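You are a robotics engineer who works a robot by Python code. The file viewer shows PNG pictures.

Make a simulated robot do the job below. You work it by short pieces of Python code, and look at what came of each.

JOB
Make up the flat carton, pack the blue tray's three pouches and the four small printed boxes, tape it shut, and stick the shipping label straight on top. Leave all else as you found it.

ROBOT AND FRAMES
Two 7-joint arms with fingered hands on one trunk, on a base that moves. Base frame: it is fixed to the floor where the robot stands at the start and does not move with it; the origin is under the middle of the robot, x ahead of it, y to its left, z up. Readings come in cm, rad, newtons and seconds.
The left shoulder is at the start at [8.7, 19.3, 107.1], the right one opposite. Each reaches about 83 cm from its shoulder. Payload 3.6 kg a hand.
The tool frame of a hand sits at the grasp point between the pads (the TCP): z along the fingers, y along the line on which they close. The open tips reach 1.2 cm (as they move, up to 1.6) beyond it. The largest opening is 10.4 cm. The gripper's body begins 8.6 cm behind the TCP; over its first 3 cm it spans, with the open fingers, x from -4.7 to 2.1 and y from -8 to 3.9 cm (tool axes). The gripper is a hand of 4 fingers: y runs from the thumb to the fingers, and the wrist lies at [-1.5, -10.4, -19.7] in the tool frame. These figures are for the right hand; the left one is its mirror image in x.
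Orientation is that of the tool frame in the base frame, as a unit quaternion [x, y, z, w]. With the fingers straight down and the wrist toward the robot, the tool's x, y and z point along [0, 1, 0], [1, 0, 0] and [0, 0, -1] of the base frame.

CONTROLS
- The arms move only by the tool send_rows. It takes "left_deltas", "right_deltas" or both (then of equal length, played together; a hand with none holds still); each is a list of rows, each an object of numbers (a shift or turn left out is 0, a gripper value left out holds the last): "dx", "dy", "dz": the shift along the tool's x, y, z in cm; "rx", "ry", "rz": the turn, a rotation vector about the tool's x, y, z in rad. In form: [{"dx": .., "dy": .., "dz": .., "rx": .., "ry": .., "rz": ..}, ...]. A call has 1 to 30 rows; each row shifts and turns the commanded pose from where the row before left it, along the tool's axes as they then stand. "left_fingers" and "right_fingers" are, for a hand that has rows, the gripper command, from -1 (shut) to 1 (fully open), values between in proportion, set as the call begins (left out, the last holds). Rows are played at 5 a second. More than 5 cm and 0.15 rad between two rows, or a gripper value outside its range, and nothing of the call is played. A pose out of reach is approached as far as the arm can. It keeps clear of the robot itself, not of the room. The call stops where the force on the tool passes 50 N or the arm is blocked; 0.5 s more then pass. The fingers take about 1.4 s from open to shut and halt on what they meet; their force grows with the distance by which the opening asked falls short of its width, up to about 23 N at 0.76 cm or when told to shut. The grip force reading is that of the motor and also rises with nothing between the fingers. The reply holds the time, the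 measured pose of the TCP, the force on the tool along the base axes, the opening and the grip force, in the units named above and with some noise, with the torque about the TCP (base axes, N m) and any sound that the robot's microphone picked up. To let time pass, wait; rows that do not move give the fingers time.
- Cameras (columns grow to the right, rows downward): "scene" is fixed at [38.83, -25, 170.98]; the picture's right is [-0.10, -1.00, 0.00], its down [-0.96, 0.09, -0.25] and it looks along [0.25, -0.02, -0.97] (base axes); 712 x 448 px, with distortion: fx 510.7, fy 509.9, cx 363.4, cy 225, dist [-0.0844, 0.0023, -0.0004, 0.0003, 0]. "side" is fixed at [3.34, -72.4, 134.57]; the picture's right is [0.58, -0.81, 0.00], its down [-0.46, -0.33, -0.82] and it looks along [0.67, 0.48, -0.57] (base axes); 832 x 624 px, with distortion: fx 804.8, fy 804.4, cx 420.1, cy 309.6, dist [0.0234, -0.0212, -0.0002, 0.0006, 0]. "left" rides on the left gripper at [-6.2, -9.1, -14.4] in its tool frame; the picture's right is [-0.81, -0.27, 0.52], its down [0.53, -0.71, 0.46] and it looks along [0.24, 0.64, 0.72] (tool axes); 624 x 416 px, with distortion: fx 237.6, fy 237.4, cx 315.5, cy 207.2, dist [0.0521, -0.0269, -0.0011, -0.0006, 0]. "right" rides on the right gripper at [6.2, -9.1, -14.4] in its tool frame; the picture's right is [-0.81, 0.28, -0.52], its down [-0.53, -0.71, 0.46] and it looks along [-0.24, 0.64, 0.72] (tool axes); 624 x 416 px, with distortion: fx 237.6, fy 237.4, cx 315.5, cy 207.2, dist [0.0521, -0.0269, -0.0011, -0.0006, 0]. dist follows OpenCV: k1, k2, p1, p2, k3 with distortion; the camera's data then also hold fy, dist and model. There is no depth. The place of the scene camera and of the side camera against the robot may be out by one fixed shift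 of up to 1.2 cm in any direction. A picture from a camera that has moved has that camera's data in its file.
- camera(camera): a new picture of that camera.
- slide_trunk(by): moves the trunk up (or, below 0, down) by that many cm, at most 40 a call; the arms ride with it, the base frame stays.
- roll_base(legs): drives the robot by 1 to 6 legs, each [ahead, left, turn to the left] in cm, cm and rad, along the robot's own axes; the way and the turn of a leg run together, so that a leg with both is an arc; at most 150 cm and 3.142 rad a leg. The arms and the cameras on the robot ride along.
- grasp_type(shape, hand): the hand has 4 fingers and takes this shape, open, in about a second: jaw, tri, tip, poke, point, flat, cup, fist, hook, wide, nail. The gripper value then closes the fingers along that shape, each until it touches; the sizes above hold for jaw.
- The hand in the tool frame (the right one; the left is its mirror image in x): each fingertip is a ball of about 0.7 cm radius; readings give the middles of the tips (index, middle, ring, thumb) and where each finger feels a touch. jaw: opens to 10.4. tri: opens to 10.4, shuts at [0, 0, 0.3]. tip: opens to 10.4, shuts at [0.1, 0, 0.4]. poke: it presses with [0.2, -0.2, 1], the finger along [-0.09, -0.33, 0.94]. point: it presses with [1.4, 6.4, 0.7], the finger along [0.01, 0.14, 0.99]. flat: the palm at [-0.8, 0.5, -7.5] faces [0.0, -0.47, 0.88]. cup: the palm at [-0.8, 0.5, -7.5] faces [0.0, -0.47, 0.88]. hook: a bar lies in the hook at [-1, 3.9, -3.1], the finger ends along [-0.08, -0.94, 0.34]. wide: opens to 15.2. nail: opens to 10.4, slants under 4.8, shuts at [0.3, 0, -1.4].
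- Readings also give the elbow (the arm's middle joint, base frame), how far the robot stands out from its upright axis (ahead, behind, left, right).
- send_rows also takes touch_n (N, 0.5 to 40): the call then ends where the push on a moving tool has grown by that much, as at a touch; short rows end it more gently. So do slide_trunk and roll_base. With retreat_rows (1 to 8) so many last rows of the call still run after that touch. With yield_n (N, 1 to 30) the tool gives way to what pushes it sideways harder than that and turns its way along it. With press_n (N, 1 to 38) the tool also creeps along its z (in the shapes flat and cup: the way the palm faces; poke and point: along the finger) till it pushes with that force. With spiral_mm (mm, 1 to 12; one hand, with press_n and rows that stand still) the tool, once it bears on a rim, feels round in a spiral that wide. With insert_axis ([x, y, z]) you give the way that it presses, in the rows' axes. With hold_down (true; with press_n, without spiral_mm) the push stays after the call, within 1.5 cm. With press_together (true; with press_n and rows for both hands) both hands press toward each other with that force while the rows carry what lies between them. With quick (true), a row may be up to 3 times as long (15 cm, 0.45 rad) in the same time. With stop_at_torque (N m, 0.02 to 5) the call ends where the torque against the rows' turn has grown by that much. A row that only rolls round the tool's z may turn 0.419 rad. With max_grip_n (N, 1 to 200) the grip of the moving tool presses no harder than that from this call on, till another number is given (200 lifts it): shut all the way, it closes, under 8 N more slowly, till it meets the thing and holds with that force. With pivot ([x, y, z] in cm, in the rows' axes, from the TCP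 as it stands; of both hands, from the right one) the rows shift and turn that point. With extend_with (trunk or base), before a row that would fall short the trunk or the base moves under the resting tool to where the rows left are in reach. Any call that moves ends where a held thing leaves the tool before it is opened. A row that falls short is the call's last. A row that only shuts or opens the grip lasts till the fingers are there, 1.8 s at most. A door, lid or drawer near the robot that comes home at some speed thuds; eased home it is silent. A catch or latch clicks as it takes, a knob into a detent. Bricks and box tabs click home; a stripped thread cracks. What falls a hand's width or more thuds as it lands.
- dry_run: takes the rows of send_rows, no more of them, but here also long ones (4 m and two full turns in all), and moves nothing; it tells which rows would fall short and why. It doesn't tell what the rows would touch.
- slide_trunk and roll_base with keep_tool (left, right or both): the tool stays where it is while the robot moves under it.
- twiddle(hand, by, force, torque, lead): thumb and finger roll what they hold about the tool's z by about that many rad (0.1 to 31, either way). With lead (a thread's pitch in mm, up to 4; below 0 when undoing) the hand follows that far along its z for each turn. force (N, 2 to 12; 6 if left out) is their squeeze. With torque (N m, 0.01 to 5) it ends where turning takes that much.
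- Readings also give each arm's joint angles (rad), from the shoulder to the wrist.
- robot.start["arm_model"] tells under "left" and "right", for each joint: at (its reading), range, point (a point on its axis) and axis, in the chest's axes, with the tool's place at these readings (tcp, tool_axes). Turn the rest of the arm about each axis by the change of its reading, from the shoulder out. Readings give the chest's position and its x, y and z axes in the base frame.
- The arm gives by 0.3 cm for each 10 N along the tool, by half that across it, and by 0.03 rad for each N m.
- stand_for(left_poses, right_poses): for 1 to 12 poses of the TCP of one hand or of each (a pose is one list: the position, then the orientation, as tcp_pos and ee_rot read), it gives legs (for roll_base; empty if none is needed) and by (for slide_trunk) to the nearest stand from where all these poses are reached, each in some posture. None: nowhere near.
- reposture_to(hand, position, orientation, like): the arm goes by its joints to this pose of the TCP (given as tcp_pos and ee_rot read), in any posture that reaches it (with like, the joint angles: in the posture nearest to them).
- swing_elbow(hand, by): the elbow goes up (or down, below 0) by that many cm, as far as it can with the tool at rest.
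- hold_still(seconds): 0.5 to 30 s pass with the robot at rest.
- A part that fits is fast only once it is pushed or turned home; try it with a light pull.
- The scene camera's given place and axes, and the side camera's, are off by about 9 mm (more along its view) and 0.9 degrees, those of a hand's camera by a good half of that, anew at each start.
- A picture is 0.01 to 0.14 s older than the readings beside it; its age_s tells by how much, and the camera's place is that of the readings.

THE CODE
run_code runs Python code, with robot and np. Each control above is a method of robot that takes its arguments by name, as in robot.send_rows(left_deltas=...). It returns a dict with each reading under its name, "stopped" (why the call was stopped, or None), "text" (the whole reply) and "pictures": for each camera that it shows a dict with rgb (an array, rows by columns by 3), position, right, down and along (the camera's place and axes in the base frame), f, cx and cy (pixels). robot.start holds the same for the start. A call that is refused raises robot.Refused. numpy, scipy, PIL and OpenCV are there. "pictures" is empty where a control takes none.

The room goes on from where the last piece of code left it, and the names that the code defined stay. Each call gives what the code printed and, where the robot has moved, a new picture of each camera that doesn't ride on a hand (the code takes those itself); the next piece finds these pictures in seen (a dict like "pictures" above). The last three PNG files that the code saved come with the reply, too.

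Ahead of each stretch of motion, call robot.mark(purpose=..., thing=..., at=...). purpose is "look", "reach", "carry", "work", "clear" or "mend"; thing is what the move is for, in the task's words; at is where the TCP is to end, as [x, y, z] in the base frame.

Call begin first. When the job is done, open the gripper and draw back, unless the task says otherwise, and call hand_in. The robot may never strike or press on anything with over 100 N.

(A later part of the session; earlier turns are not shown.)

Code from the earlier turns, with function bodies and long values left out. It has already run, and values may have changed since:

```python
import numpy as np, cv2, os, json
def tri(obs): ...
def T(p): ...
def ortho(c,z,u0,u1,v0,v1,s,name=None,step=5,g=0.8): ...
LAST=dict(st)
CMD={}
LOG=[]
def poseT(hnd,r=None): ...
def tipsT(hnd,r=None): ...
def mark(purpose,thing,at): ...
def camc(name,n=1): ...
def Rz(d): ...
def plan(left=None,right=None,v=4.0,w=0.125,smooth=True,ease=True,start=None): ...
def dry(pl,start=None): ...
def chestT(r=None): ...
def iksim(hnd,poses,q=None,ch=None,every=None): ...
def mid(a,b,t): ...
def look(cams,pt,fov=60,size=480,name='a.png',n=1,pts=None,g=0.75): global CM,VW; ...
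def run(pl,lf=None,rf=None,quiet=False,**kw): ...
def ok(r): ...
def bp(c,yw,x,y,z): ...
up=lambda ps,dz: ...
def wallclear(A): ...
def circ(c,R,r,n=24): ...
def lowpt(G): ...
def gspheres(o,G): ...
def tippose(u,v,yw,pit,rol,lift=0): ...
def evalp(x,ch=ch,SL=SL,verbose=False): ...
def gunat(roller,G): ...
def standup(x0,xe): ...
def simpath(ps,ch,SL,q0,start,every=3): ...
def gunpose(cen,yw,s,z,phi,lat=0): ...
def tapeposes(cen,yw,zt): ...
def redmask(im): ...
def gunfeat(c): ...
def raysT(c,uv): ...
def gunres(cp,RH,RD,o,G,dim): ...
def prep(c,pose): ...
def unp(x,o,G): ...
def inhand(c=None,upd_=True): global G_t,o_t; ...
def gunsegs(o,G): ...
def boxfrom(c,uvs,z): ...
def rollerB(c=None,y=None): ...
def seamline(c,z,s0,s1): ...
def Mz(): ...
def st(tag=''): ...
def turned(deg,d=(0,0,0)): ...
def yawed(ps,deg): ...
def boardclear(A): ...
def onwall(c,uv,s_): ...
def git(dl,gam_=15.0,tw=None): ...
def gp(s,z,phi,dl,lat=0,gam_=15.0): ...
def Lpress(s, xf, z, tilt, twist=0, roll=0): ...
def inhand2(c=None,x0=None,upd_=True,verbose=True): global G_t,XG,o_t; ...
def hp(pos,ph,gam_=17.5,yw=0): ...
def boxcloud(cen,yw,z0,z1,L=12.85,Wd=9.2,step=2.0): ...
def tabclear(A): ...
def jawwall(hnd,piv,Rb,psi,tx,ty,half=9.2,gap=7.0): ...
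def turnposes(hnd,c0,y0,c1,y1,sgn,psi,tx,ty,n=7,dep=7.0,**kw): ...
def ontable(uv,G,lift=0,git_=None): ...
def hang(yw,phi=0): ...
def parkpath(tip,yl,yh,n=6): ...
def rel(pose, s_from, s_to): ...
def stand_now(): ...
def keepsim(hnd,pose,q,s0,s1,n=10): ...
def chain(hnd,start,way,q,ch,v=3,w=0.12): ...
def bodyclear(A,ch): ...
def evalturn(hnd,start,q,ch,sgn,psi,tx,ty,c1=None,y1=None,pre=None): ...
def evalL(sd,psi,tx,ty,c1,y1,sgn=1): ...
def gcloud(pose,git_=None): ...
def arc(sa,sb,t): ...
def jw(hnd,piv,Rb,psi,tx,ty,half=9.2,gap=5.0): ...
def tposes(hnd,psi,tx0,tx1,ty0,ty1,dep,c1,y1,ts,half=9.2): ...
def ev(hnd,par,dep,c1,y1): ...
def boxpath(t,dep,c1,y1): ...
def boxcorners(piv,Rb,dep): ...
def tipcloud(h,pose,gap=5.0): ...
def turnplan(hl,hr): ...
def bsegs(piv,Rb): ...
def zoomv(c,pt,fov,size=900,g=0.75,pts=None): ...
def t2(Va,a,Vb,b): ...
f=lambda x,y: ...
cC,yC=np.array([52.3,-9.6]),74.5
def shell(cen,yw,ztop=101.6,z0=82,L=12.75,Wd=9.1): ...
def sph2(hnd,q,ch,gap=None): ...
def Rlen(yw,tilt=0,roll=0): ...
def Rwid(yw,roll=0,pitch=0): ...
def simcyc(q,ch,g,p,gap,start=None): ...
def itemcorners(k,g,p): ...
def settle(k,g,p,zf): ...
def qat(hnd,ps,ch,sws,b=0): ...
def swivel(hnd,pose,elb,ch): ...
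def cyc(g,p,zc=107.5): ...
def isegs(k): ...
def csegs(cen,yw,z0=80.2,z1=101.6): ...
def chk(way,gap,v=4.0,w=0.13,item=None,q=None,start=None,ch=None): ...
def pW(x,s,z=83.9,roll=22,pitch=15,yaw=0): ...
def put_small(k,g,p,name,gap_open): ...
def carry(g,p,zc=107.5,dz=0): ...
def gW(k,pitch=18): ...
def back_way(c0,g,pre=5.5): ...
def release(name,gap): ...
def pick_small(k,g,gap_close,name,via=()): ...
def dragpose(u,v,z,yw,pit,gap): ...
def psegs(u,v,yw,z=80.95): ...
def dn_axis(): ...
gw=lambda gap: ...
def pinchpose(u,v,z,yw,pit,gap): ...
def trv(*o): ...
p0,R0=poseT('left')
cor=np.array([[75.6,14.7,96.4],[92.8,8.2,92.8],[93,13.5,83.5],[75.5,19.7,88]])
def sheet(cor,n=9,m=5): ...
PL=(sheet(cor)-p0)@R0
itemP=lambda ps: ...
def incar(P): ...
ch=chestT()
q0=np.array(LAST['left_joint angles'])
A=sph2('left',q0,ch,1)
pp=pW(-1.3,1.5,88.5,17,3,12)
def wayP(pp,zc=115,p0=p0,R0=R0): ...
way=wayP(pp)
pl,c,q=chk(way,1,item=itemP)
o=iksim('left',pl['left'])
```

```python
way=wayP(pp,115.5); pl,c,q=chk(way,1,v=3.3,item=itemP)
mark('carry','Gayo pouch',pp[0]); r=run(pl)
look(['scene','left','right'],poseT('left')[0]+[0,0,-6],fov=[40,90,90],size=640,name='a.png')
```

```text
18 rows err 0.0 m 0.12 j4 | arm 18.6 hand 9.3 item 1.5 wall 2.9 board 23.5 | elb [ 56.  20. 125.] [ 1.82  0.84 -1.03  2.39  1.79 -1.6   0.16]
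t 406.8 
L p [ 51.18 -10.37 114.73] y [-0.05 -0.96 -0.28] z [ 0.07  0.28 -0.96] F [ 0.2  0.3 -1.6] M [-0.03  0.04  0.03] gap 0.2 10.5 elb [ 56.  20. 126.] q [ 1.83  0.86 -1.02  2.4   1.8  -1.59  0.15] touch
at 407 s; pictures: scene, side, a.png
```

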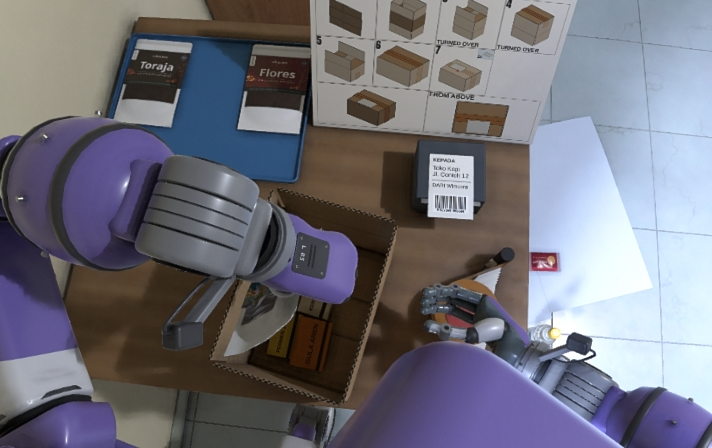

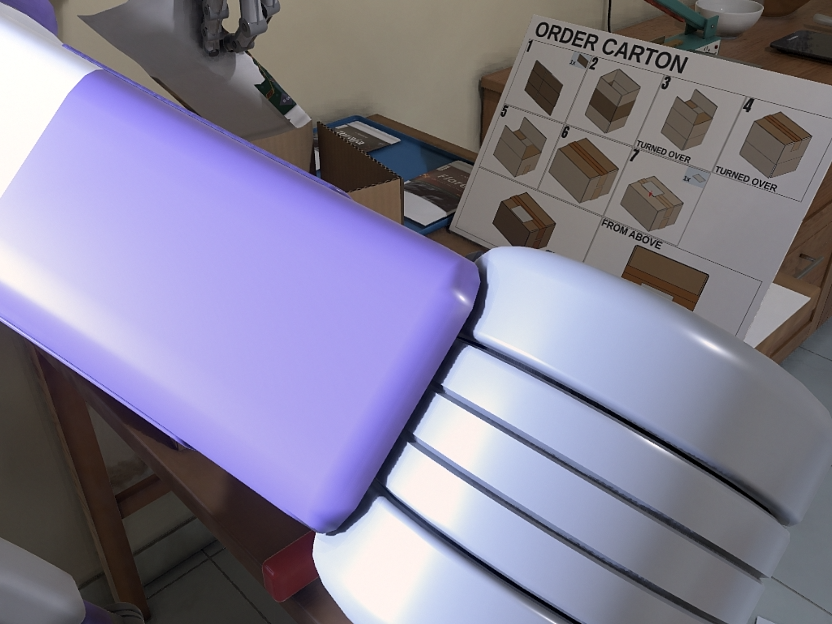

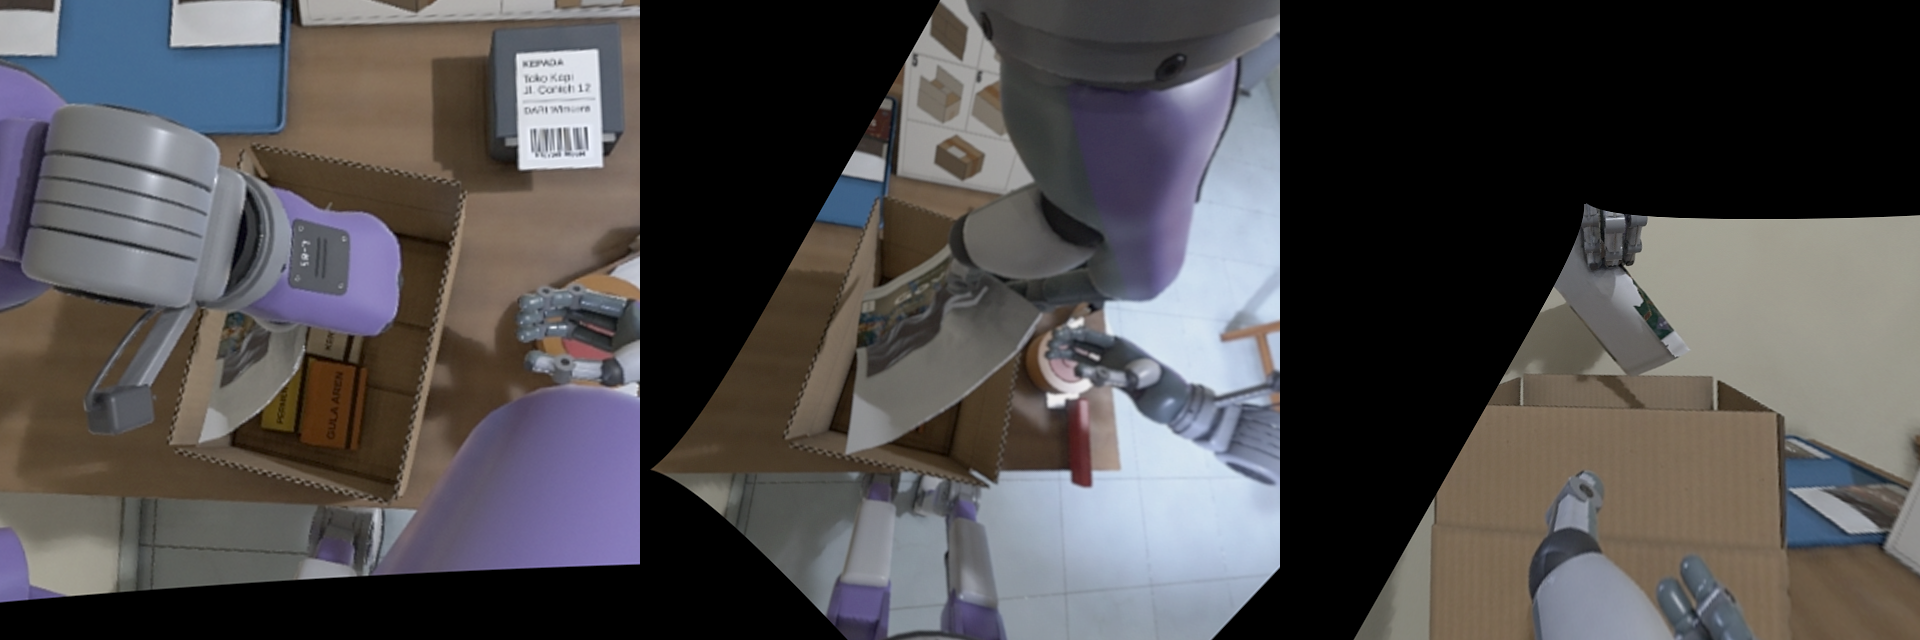

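```python
sd=camc('side')
def tq(*o):
    X,e=tri(list(o)); return incar(T(X)).round(1),e.round(2)
print('near low',tq((VW[0],(199,441)),(VW[1],(207,453)),(sd,(79,15))))
print('far top',tq((VW[2],(410,350)),(sd,(311,123))))
print('far low',tq((VW[2],(350,373)),(sd,(235,140))),tq((VW[2],(350,373)),(VW[1],(222,300))))
print(incar(poseT('left')[0]))
```

```text
near low (array([[  2.9,  10.6, 117. ]]), array([0.08, 0.06, 0.02]))
far top (array([[ -0.3,  -7.5, 105.6]]), array([0.29, 0.29]))
far low (array([[  5.9,  -1.6, 102.7]]), array([0.03, 0.03])) (array([[  7.4,  -0.8, 102.4]]), array([0.71, 0.71]))
[[ -1.04   0.87 114.73]]
at 409 s; pictures: none, as the robot has not moved
```

```python
way=[pW(-1,-1.8,106,17,3,12),pW(-1,-2.2,96,17,3,12),pW(-1.2,-0.3,91,17,3,12),pW(-1.5,1.3,87.3,17,3,12)]
pl,c,q=chk(way,1,v=3.0)
assert c>0.3
mark('carry','Gayo pouch',way[-1][0]); r=run(pl)
look(['scene','left'],poseT('left')[0],fov=[35,100],size=800,name='a.png')
```

```text
11 rows err 0.0 m 0.12 j4 | arm 2.4 hand 1.3 item 9.0 wall 8.9 board 31.4 | elb [ 51.  22. 112.] [ 1.21  0.9  -1.46  2.31  0.91 -1.19 -0.01]
t 412.0 
L p [ 50.58 -10.86  87.43] y [-0.05 -0.96 -0.28] z [ 0.07  0.28 -0.96] F [-0.4 -0.3  0.3] M [-0.04 -0.02  0.  ] gap 0.39 10.5 elb [ 51.  22. 112.] q [ 1.18  0.9  -1.44  2.31  0.91 -1.19 -0.02] touch
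at 412 s; pictures: scene, side, a.png
```

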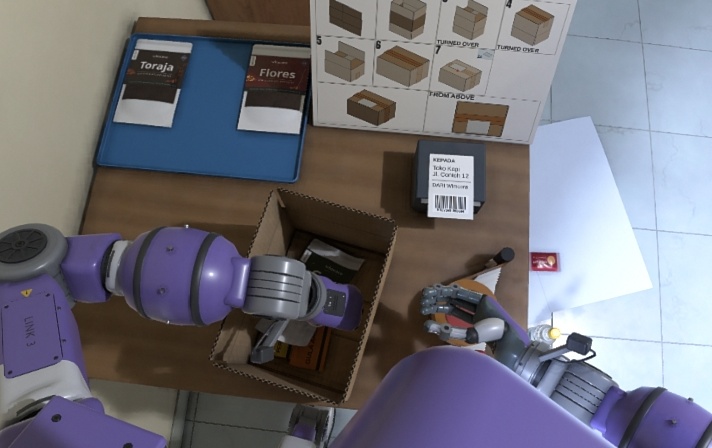

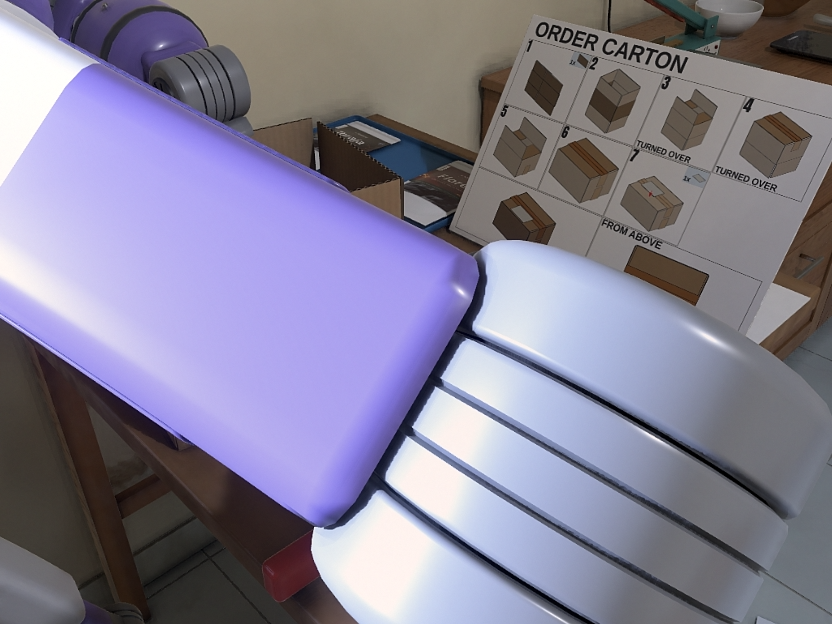

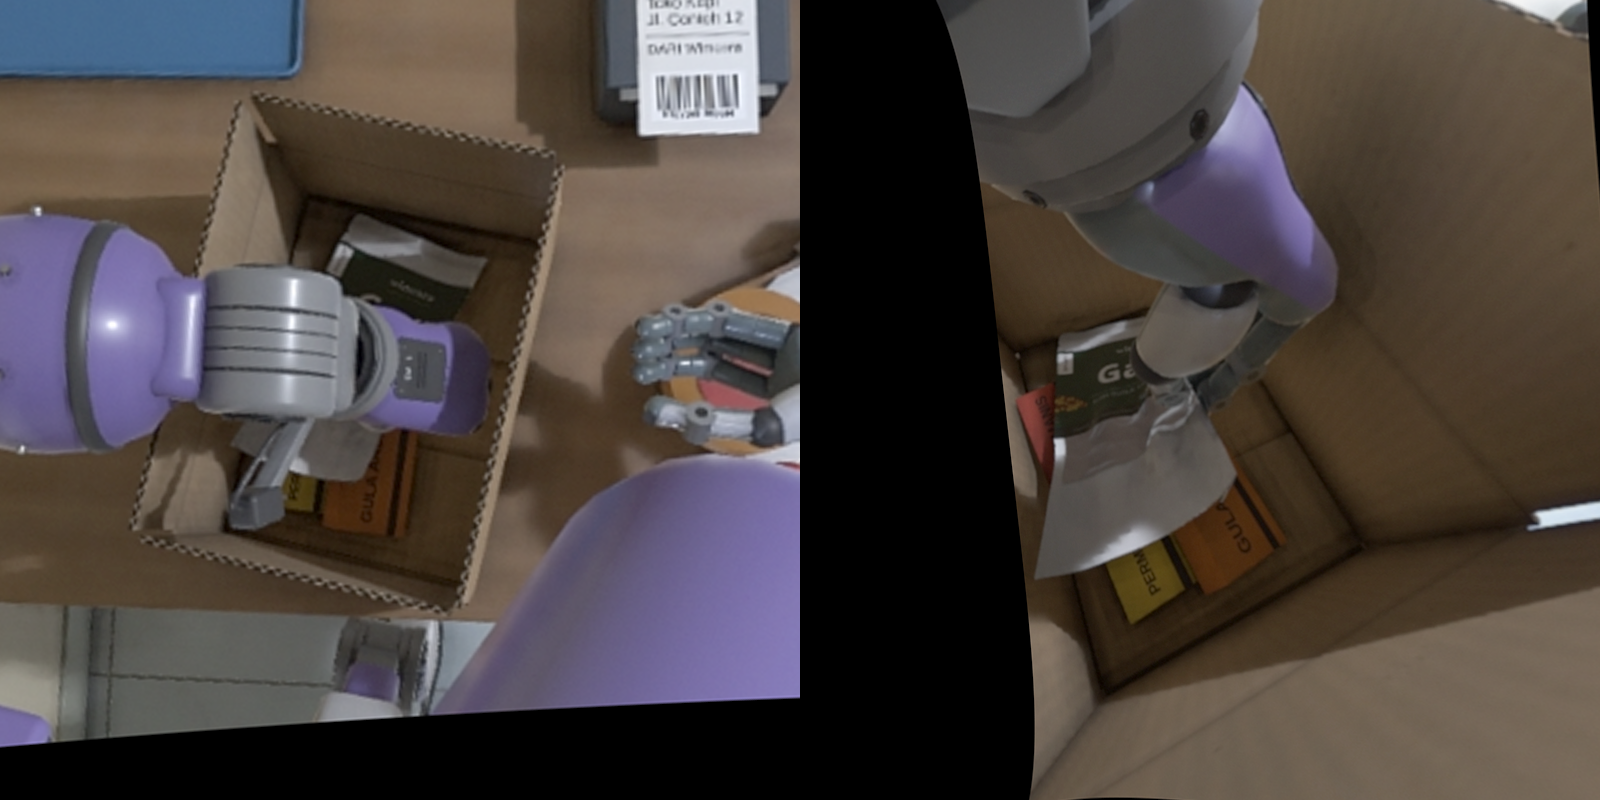

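```python
sc=camc('scene',3); ortho(sc,80.8,72,108,-8,40,24,'a.png')
for l in LOG[-16:]:
    p,R=poseT('left',l); print(l['clock'],p.round(1),R[:,1].round(2),R[:,2].round(2),l['left_finger_gap'],l['left_grasp_force'],T(l['left_force']).round(1),(l.get('stopped') or '')[:30], tipsT('left',l)[[0,3]].round(1).tolist())
```

```text
377.6 [81.6 16.4 81.9] [ 0.56 -0.83  0.04] [ 0.33  0.18 -0.93] 5.68 0.0 [ 0.6 -0.   3.8]  [[83.3, 13.3, 81.4], [79.6, 19.5, 81.5]]
379.6 [82.4 16.6 83.4] [-0.04 -1.   -0.  ] [ 0.37 -0.02 -0.93] 9.42 0.0 [-0.   0.2 -0.3]  [[81.6, 10.7, 82.9], [82.6, 22.4, 83.3]]
380.5 [82.4 16.6 83.4] [-0.04 -1.   -0.  ] [ 0.37 -0.01 -0.93] 15.04 0.0 [ 0.9 -0.4  0.5]  [[80.9, 8.4, 84.5], [82.1, 24.9, 84.7]]
381.6 [82.7 16.4 82.5] [-0.01 -1.   -0.  ] [ 0.37 -0.   -0.93] 13.21 0.1 [ 0.7 -0.3  0. ]  [[81.9, 9.1, 82.8], [82.5, 23.6, 83.2]]
383.7 [82.5 16.5 80.7] [-0.01 -1.   -0.  ] [ 0.37 -0.   -0.93] 13.16 0.1 [-0.1 -0.5  0.4] stopped in row 8 (left hand):  [[81.7, 9.2, 81.0], [82.4, 23.9, 81.4]]
385.0 [82.7 16.1 81.4] [-0.01 -1.    0.03] [ 0.38 -0.03 -0.93] 10.26 3.3 [-0.4 -1.5  8.8]  [[82.3, 10.6, 81.1], [82.9, 21.9, 81.2]]
387.0 [82.7 16.1 81.7] [-0.01 -1.    0.03] [ 0.38 -0.03 -0.93] 8.47 8.2 [ 0.  -0.1  9.6]  [[82.3, 11.7, 81.3], [82.9, 21.2, 81.1]]
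389.3 [82.7 16.  84.2] [-0.01 -1.    0.02] [ 0.38 -0.02 -0.93] 3.27 0.1 [-0.9  0.2  0. ] stopped in row 9 (left hand):  [[82.3, 14.1, 83.7], [82.9, 18.7, 84.0]]
392.5 [83.5 15.9 83.5] [ 0.02 -1.    0.02] [ 0.37 -0.01 -0.93] 8.14 0.0 [-0.5  0.   0.1]  [[83.3, 11.2, 83.0], [83.6, 20.7, 83.1]]
394.6 [83.5 16.  81.8] [ 0.02 -1.    0.02] [ 0.37 -0.01 -0.93] 7.69 0.1 [0.4 0.8 2. ] stopped in row 8 (left hand):  [[83.3, 11.3, 81.2], [83.6, 20.8, 81.5]]
396.5 [83.5 16.  81.8] [ 0.03 -1.    0.03] [ 0.38 -0.02 -0.93] 5.23 0.1 [-1.4 -0.8 10.5]  [[83.2, 12.4, 81.3], [83.8, 19.7, 81.4]]
398.4 [83.5 15.9 81.8] [ 0.03 -1.    0.04] [ 0.38 -0.02 -0.93] 4.45 0.0 [-1.2 -3.   7.1]  [[83.1, 13.6, 81.3], [83.6, 19.7, 81.3]]
400.4 [83.3 16.2 81.6] [ 0.03 -1.    0.02] [ 0.38 -0.01 -0.93] 0.83 23.2 [-1.8  1.2  6.1]  [[82.9, 16.3, 81.3], [83.6, 17.7, 81.7]]
402.7 [81.4 13.1 93.5] [ 0.03 -1.    0.03] [ 0.38 -0.02 -0.93] 0.41 10.1 [-0.3  0.3 -1. ]  [[81.0, 13.2, 93.1], [81.7, 14.5, 93.4]]
406.8 [ 51.2 -10.4 114.7] [-0.05 -0.96 -0.28] [ 0.07  0.28 -0.96] 0.2 10.5 [ 0.2  0.3 -1.6]  [[50.7, -10.4, 114.3], [51.6, -9.1, 115.0]]
412.0 [ 50.6 -10.9  87.4] [-0.05 -0.96 -0.28] [ 0.07  0.28 -0.96] 0.39 10.5 [-0.4 -0.3  0.3]  [[50.0, -10.5, 87.2], [51.5, -10.1, 87.8]]
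at 412 s; pictures: a.png
```

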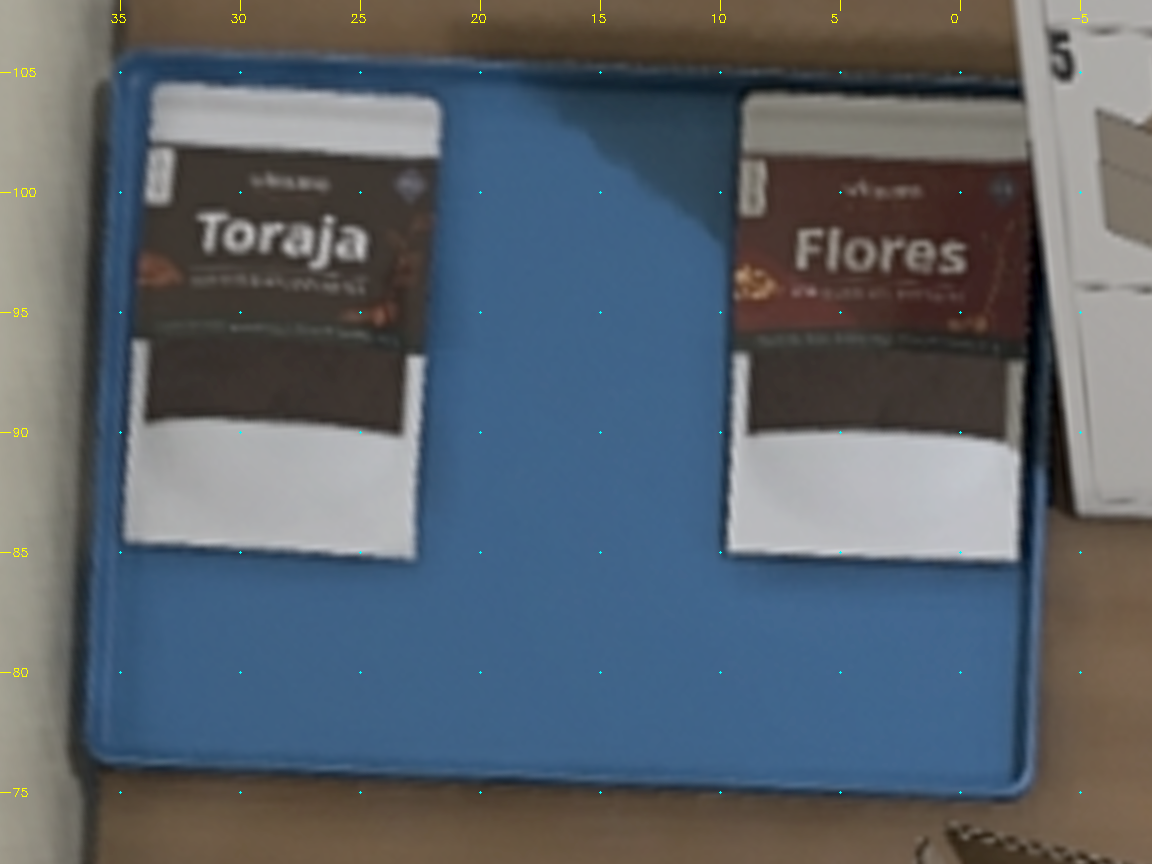

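```python
c0=CMD['left']; gd=dragpose(89,4.0,81.5,35,22,4.5)
way=[up(c0,4),(np.r_[c0[0][:2]+[1.0,0],98],c0[1]),(np.r_[bp(cC,yC,1,-7,106.5)],mid(c0[1],gd[1],0.3)),(np.array([76,0,101.]),mid(c0[1],gd[1],0.8)),(gd[0]+[-2,0,6],gd[1]),up(gd,1.3)]
pl,c,q=chk(way,4.5); dry(pl)
ge=(gd[0]+[-8.3,6,0],gd[1]); pl2,c,q2=chk([gd,ge],4.5,q=q,start=way[-1])
for u in(83.5,84.5,85.5):
    pz=pinchpose(u,7.6,81.5,0,22,8); chk([up(ge,2),up(pz,2),pz],8,q=q2,start=ge)
```

```text
18 rows err 0.0 m 0.06 j4 | arm 3.9 hand 1.3 item 9.0 wall 3.0 board 14.3 | elb [ 52.  20. 112.] [ 1.21  0.8  -1.17  1.05  1.35 -0.47 -0.74]
every row is in reach
4 rows err 0.0 m 1.00 j4 | arm 11.1 hand 10.4 item 9.0 wall 4.0 board 99.0 | elb [ 46.  27. 114.] [ 1.02  1.1  -1.18  1.42  1.21 -0.34 -0.52]
7 rows err 0.0 m 0.84 j4 | arm 13.3 hand 13.1 item 9.0 wall 3.4 board 99.0 | elb [ 51.  21. 111.] [ 1.13  0.84 -1.01  0.87  2.02 -0.9  -1.93]
7 rows err 0.0 m 0.74 j4 | arm 12.8 hand 13.1 item 9.0 wall 3.4 board 99.0 | elb [ 52.  20. 111.] [ 1.16  0.79 -1.01  0.78  2.02 -0.93 -1.97]
7 rows err 0.0 m 0.63 j4 | arm 12.3 hand 13.1 item 9.0 wall 3.4 board 99.0 | elb [ 53.  18. 111.] [ 1.2   0.74 -1.    0.67  2.02 -0.97 -2.01]
at 412 s; pictures: scene, side
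```

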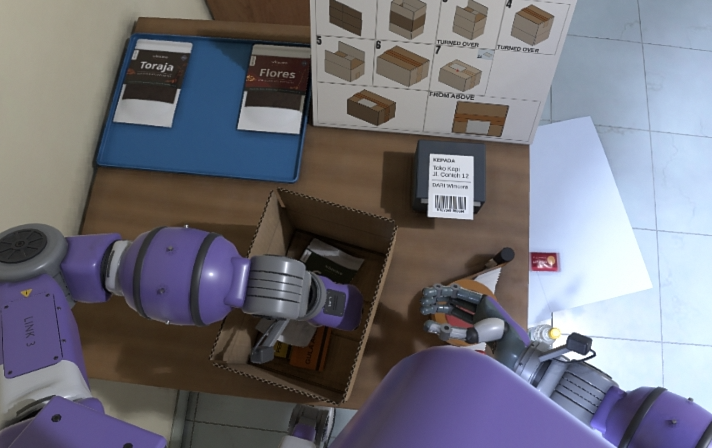

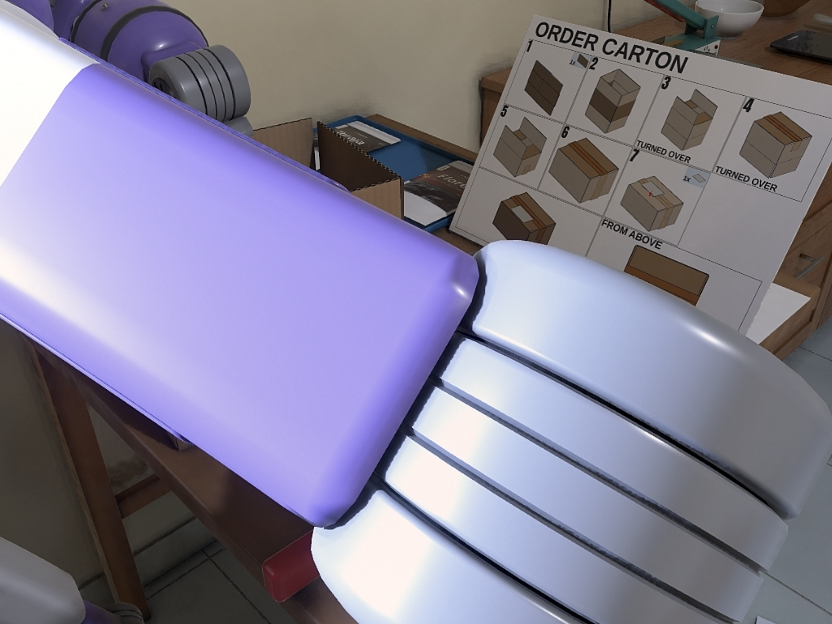

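```python
c0=CMD['left']; mark('clear','Gayo pouch',up(c0,5)[0])
r=run({'left':[c0]*3+[up(c0,0.8),up(c0,2.8),up(c0,5)]},lf=gw(4.5))
look(['scene','left'],bp(cC,yC,0,0,84),fov=[30,80],size=700,name='a.png')
```

```text
t 414.6 
L p [ 50.65 -10.65  92.45] y [-0.05 -0.96 -0.28] z [ 0.07  0.28 -0.96] F [0.3 0.1 0.1] M [-0.03 -0.03  0.01] gap 4.55 0.0 elb [ 52.  22. 114.] q [ 1.29  0.92 -1.39  2.4   1.04 -1.27  0.03] touch
at 415 s; pictures: scene, side, a.png
```

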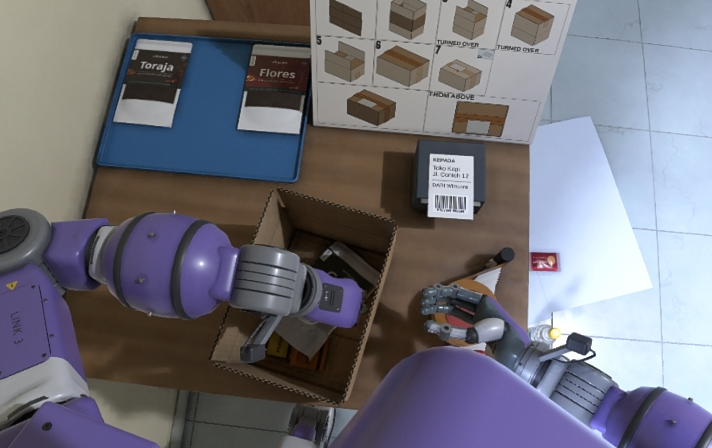

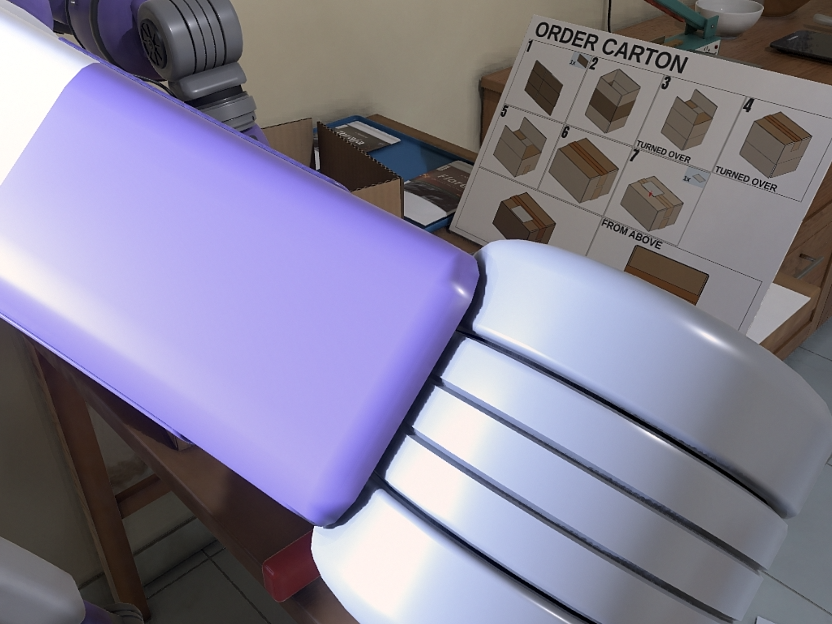

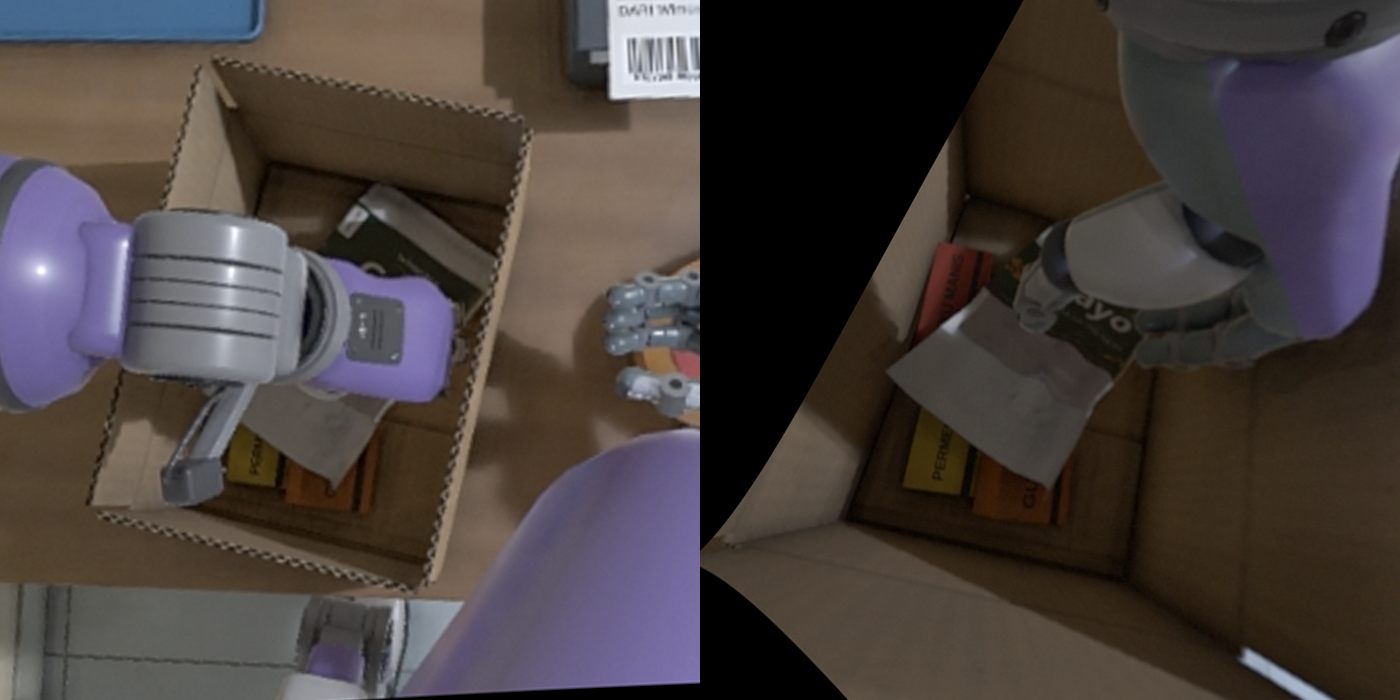

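```python
c0=CMD['left']; gd=dragpose(89,4.0,81.5,35,22,4.5)
way=[(np.r_[c0[0][:2]+[1.0,0],98.5],c0[1]),(np.r_[bp(cC,yC,1,-7,106.5)],mid(c0[1],gd[1],0.3)),(np.array([76,0,101.]),mid(c0[1],gd[1],0.8)),(gd[0]+[-2,0,6.5],gd[1]),up(gd,1.3)]
pl,c,q=chk(way,4.5); assert c>0.5
mark('reach','Flores pouch',gd[0]); ok(run(pl,quiet=True))
r=run({'left':[up(gd,z) for z in np.arange(0.9,-1.0,-0.3)]},touch_n=2); print(tipsT('left'))
```

```text
17 rows err 0.0 m 0.06 j4 | arm 7.9 hand 1.4 item 9.0 wall 3.0 board 14.0 | elb [ 52.  20. 112.] [ 1.22  0.8  -1.19  1.05  1.36 -0.46 -0.74]
t 420.3 stopped: stopped in row 6 (left hand): the force on the tool changed by as much as was asked; the commanded pose now li
L p [89.06  4.16 82.14] y [ 0.56 -0.83  0.05] z [ 0.34  0.17 -0.93] F [-0.2 -0.2  0.9] M [-0.02  0.03  0.04] gap 4.54 0.2 elb [ 52.  19. 111.] q [ 1.19  0.77 -1.16  1.01  1.38 -0.46 -0.79] touch 
[[90.49  1.53 81.69]
 [91.75  2.43 82.35]
 [92.84  3.18 83.36]
 [87.4   6.7  81.76]]
at 420 s; pictures: scene, side
```

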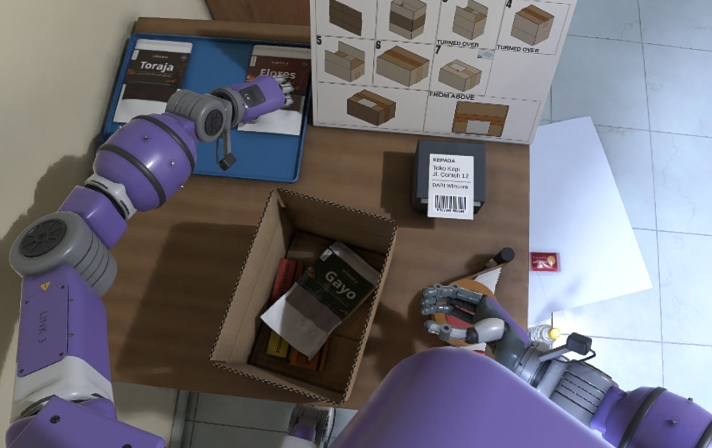

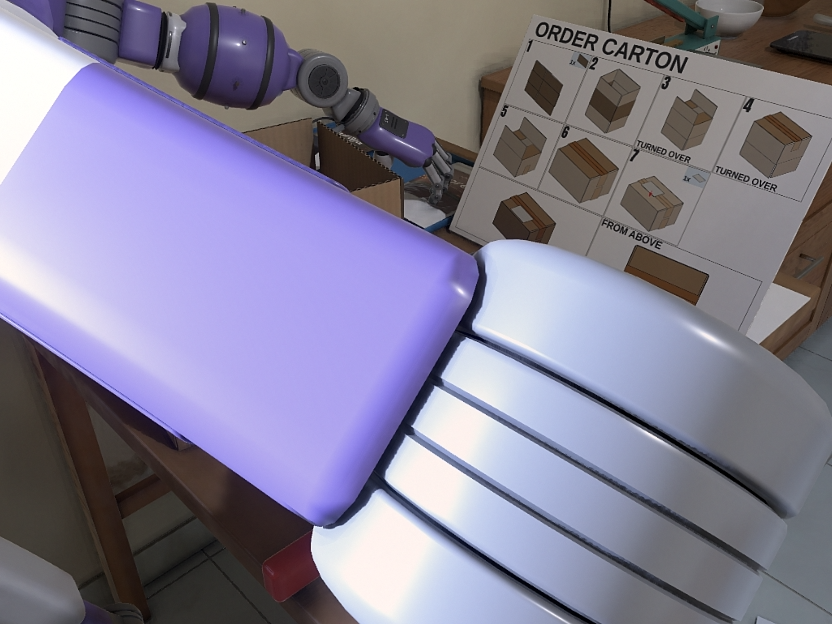

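```python
c0=CMD['left']; ge=(c0[0]+[-8.2,6,0],c0[1]); pl=plan(left=[ge],v=1.1); pl['left']=[c0]*2+pl['left']
mark('work','Flores pouch',ge[0]); r=run(pl,press_n=3,insert_axis=dn_axis()); print(tipsT('left'))
ortho(camc('scene',2),80.8,72,108,-8,40,20,'a.png'); look(['left','side'],[86,8,81],fov=[70,20],size=700,name='b.png')
```

```text
t 423.4 
L p [80.79 10.13 81.88] y [ 0.56 -0.83  0.05] z [ 0.34  0.17 -0.93] F [ 0.6 -0.5  3.1] M [-0.03 -0.02  0.  ] gap 4.45 0.1 elb [ 46.  27. 113.] q [ 0.99  1.09 -1.13  1.41  1.22 -0.35 -0.54] touch 
[[82.02  7.53 81.39]
 [83.47  8.39 82.1 ]
 [84.57  9.15 83.1 ]
 [79.2  12.71 81.42]]
at 423 s; pictures: scene, side, a.png, b.png
```

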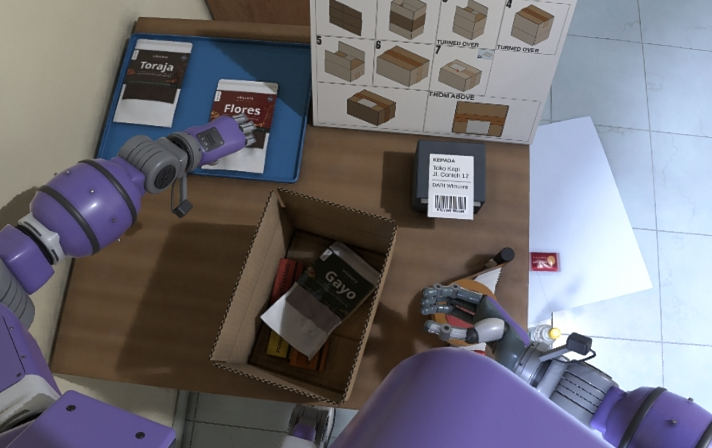

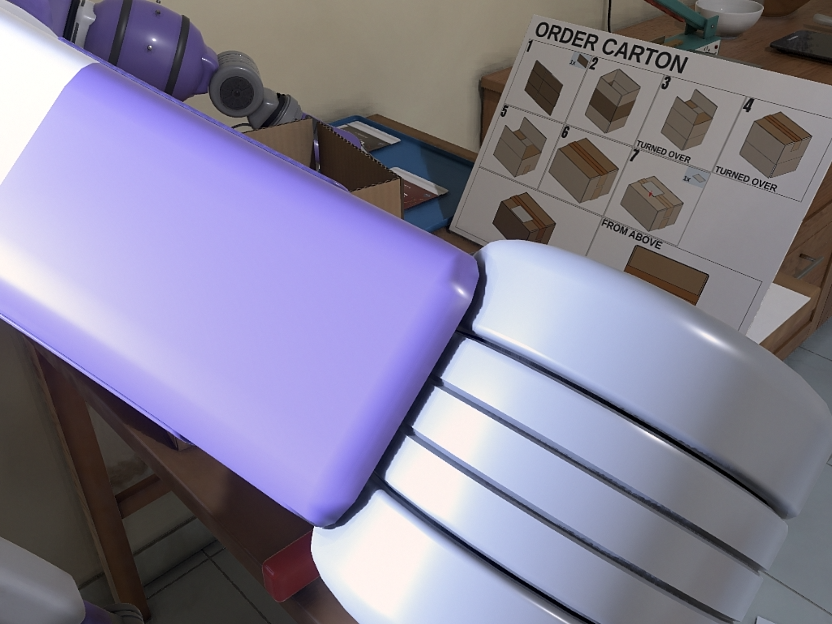

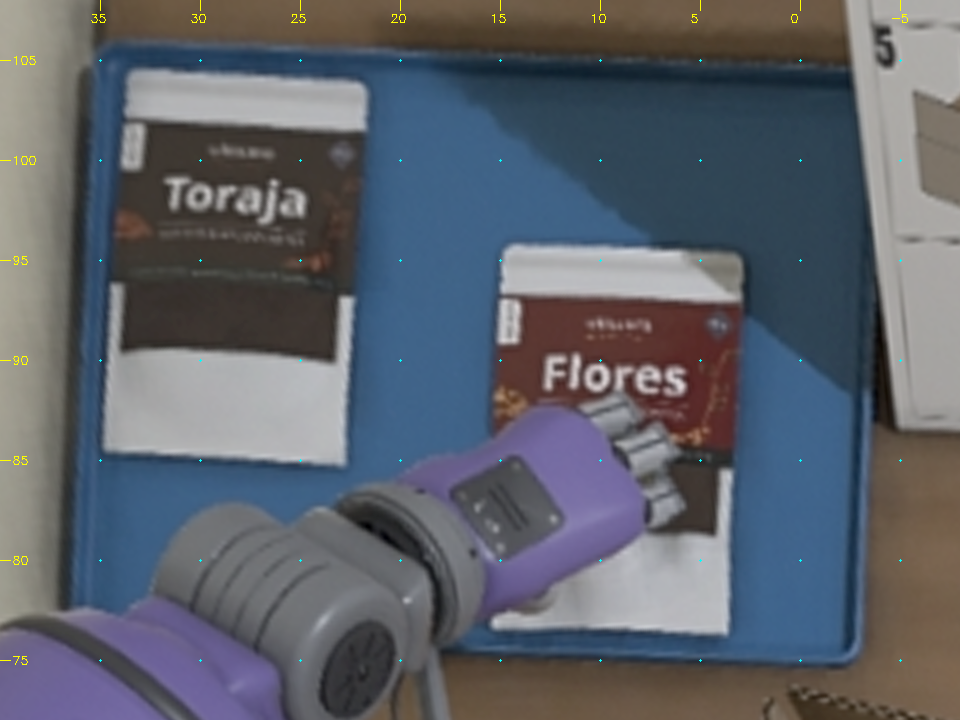

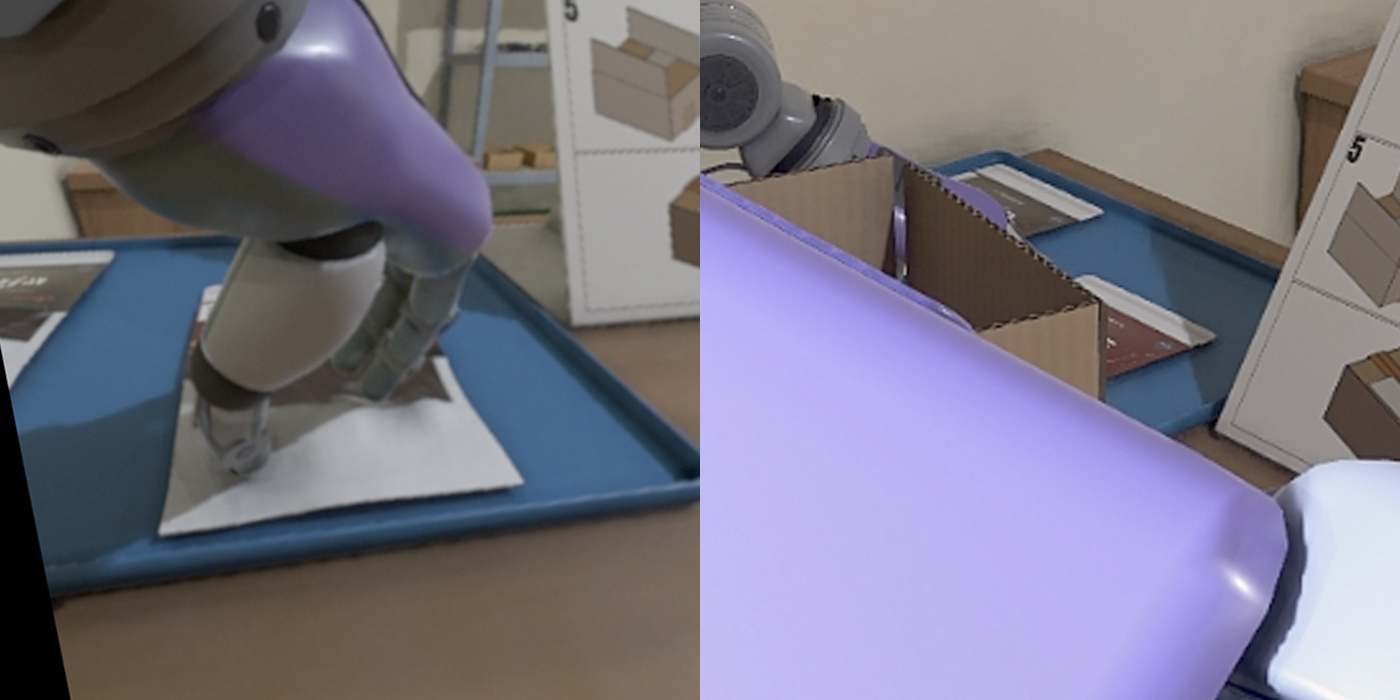

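```python
c0=CMD['left']; pz=pinchpose(85,7.4,81.4,0,22,8)
way=[up(c0,1.6),(mid(c0[1],pz[1],0.5),None)][:1]+[((c0[0]+pz[0])/2+[0,0,2.4],mid(c0[1],pz[1],0.5)),up(pz,1.4)]
pl,c,q=chk(way,8); r=dry({'left':pl['left']+[up(pz,-0.6)]}); assert 'every row is in reach' in r['text']
mark('reach','Flores pouch',pz[0]); ok(run(pl,lf=gw(8),quiet=True)); print(tipsT('left'))
r=run({'left':[up(pz,z) for z in np.arange(1.0,-1.0,-0.3)]},touch_n=2); print(tipsT('left'))
look(['left','scene'],[85,7,81],fov=[70,18],size=700,name='b.png')
```

```text
7 rows err 0.0 m 0.76 j4 | arm 13.0 hand 13.2 item 9.0 wall 3.5 board 99.0 | elb [ 52.  20. 111.] [ 1.18  0.79 -0.98  0.79  1.98 -0.95 -1.93]
every row is in reach
[[84.65  2.82 82.67]
 [86.28  2.81 83.4 ]
 [87.68  2.86 84.49]
 [85.34 12.32 82.69]]
t 427.0 stopped: stopped in row 6 (left hand): the force on the tool changed by as much as was asked; the commanded pose now li
L p [85.23  7.45 81.88] y [-0.01 -1.    0.02] z [ 0.38 -0.03 -0.93] F [0.2 0.4 1.8] M [ 0.01 -0.02 -0.01] gap 7.96 0.0 elb [ 52.  19. 110.] q [ 1.15  0.76 -0.93  0.74  1.96 -0.96 -1.97] touch 
[[84.72  2.74 81.34]
 [86.34  2.73 82.07]
 [87.74  2.78 83.16]
 [85.39 12.23 81.38]]
at 427 s; pictures: scene, side, b.png
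```

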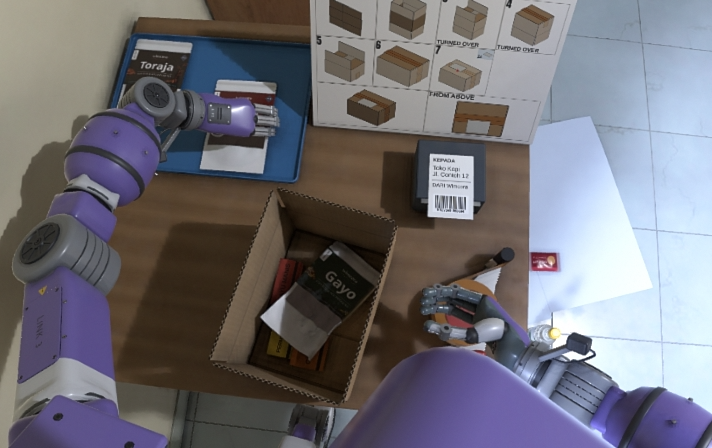

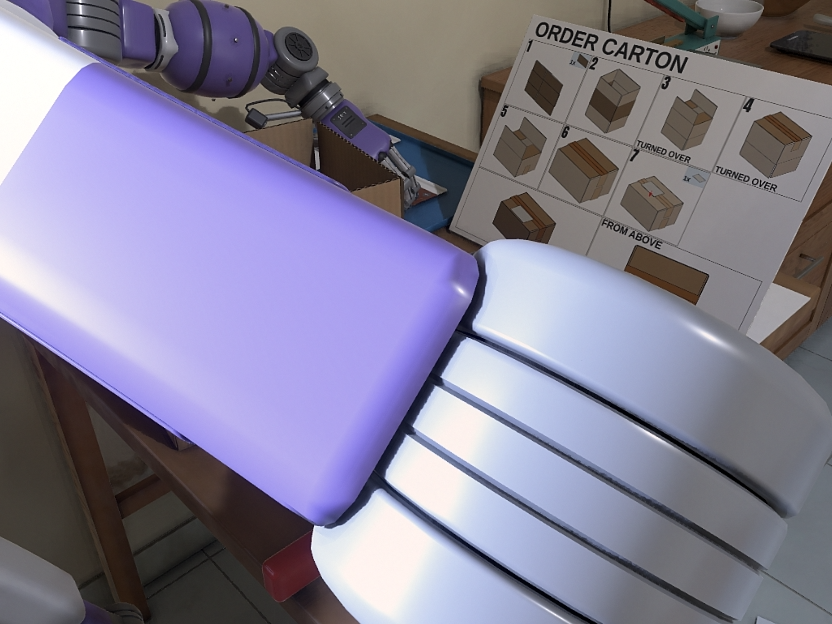

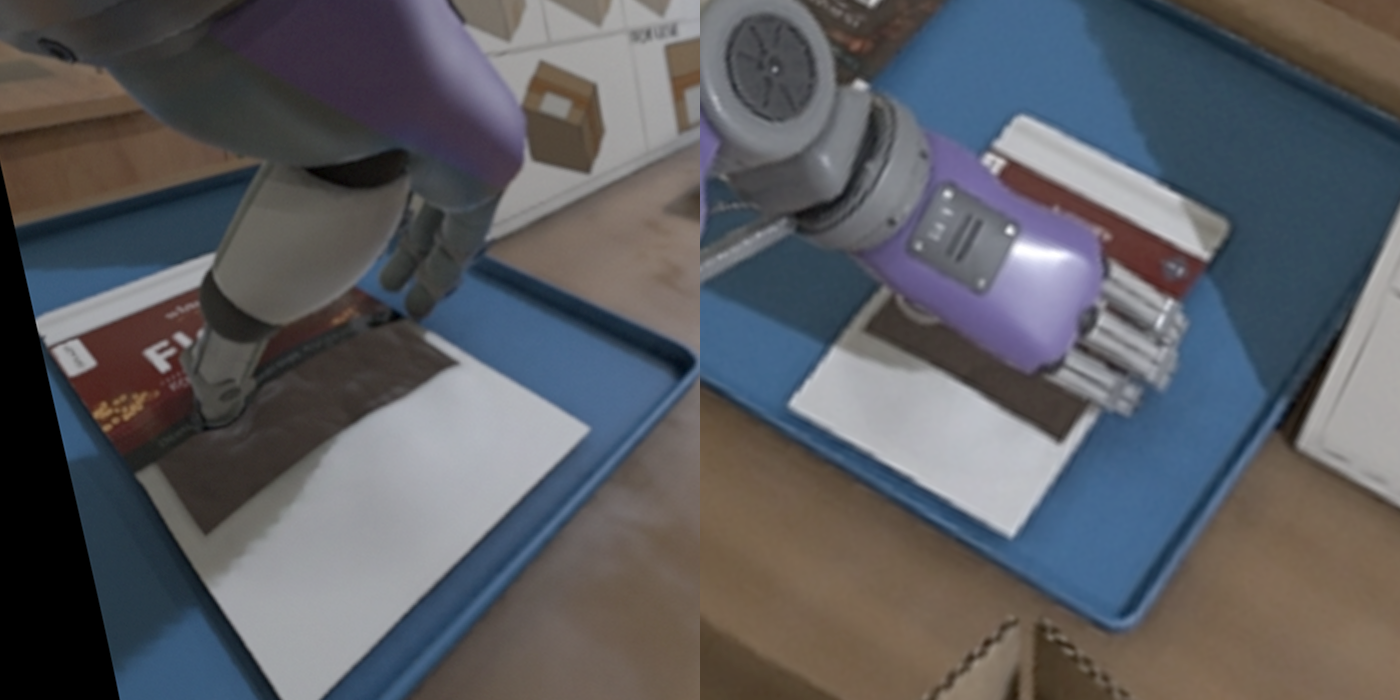

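```python
c0=CMD['left']; c1=up(c0,-0.45); mark('reach','Flores pouch',c1[0])
r=run({'left':[up(c0,-0.25),c1]+[c1]*8},lf=-1,max_grip_n=200); print(tipsT('left')[[0,3]])
for i in range(3):
    if r['left_finger_gap']<1.6: break
    r=run({'left':[c1]*6},lf=-1); print(tipsT('left')[[0,3]])
look(['left','scene'],[85,7,81],fov=[70,18],size=700,name='b.png')
```

```text
t 429.5 
L p [85.26  7.47 81.66] y [-0.01 -1.    0.03] z [ 0.38 -0.03 -0.92] F [-0.8  0.4  8.2] M [ 0.   -0.02 -0.06] gap 4.73 0.0 elb [ 53.  19. 110.] q [ 1.16  0.75 -0.93  0.72  1.96 -0.96 -1.99] touch [[-0.84, 4.17, 1.19], None, None, None]
[[84.93  3.63 81.23]
 [85.66 11.45 81.36]]
t 431.2 
L p [85.2   7.2  81.72] y [-0.01 -1.    0.03] z [ 0.38 -0.04 -0.92] F [ 0.5 -0.6  6.5] M [-0.11  0.01 -0.01] gap 1.11 23.3 elb [ 52.  19. 110.] q [ 1.16  0.74 -0.93  0.71  1.97 -0.96 -1.99] touch [[-0.84, 2.04, 1.16], None, None, None]
[[84.88  5.25 81.31]
 [84.89  7.81 81.61]]
at 431 s; pictures: scene, side, b.png
```

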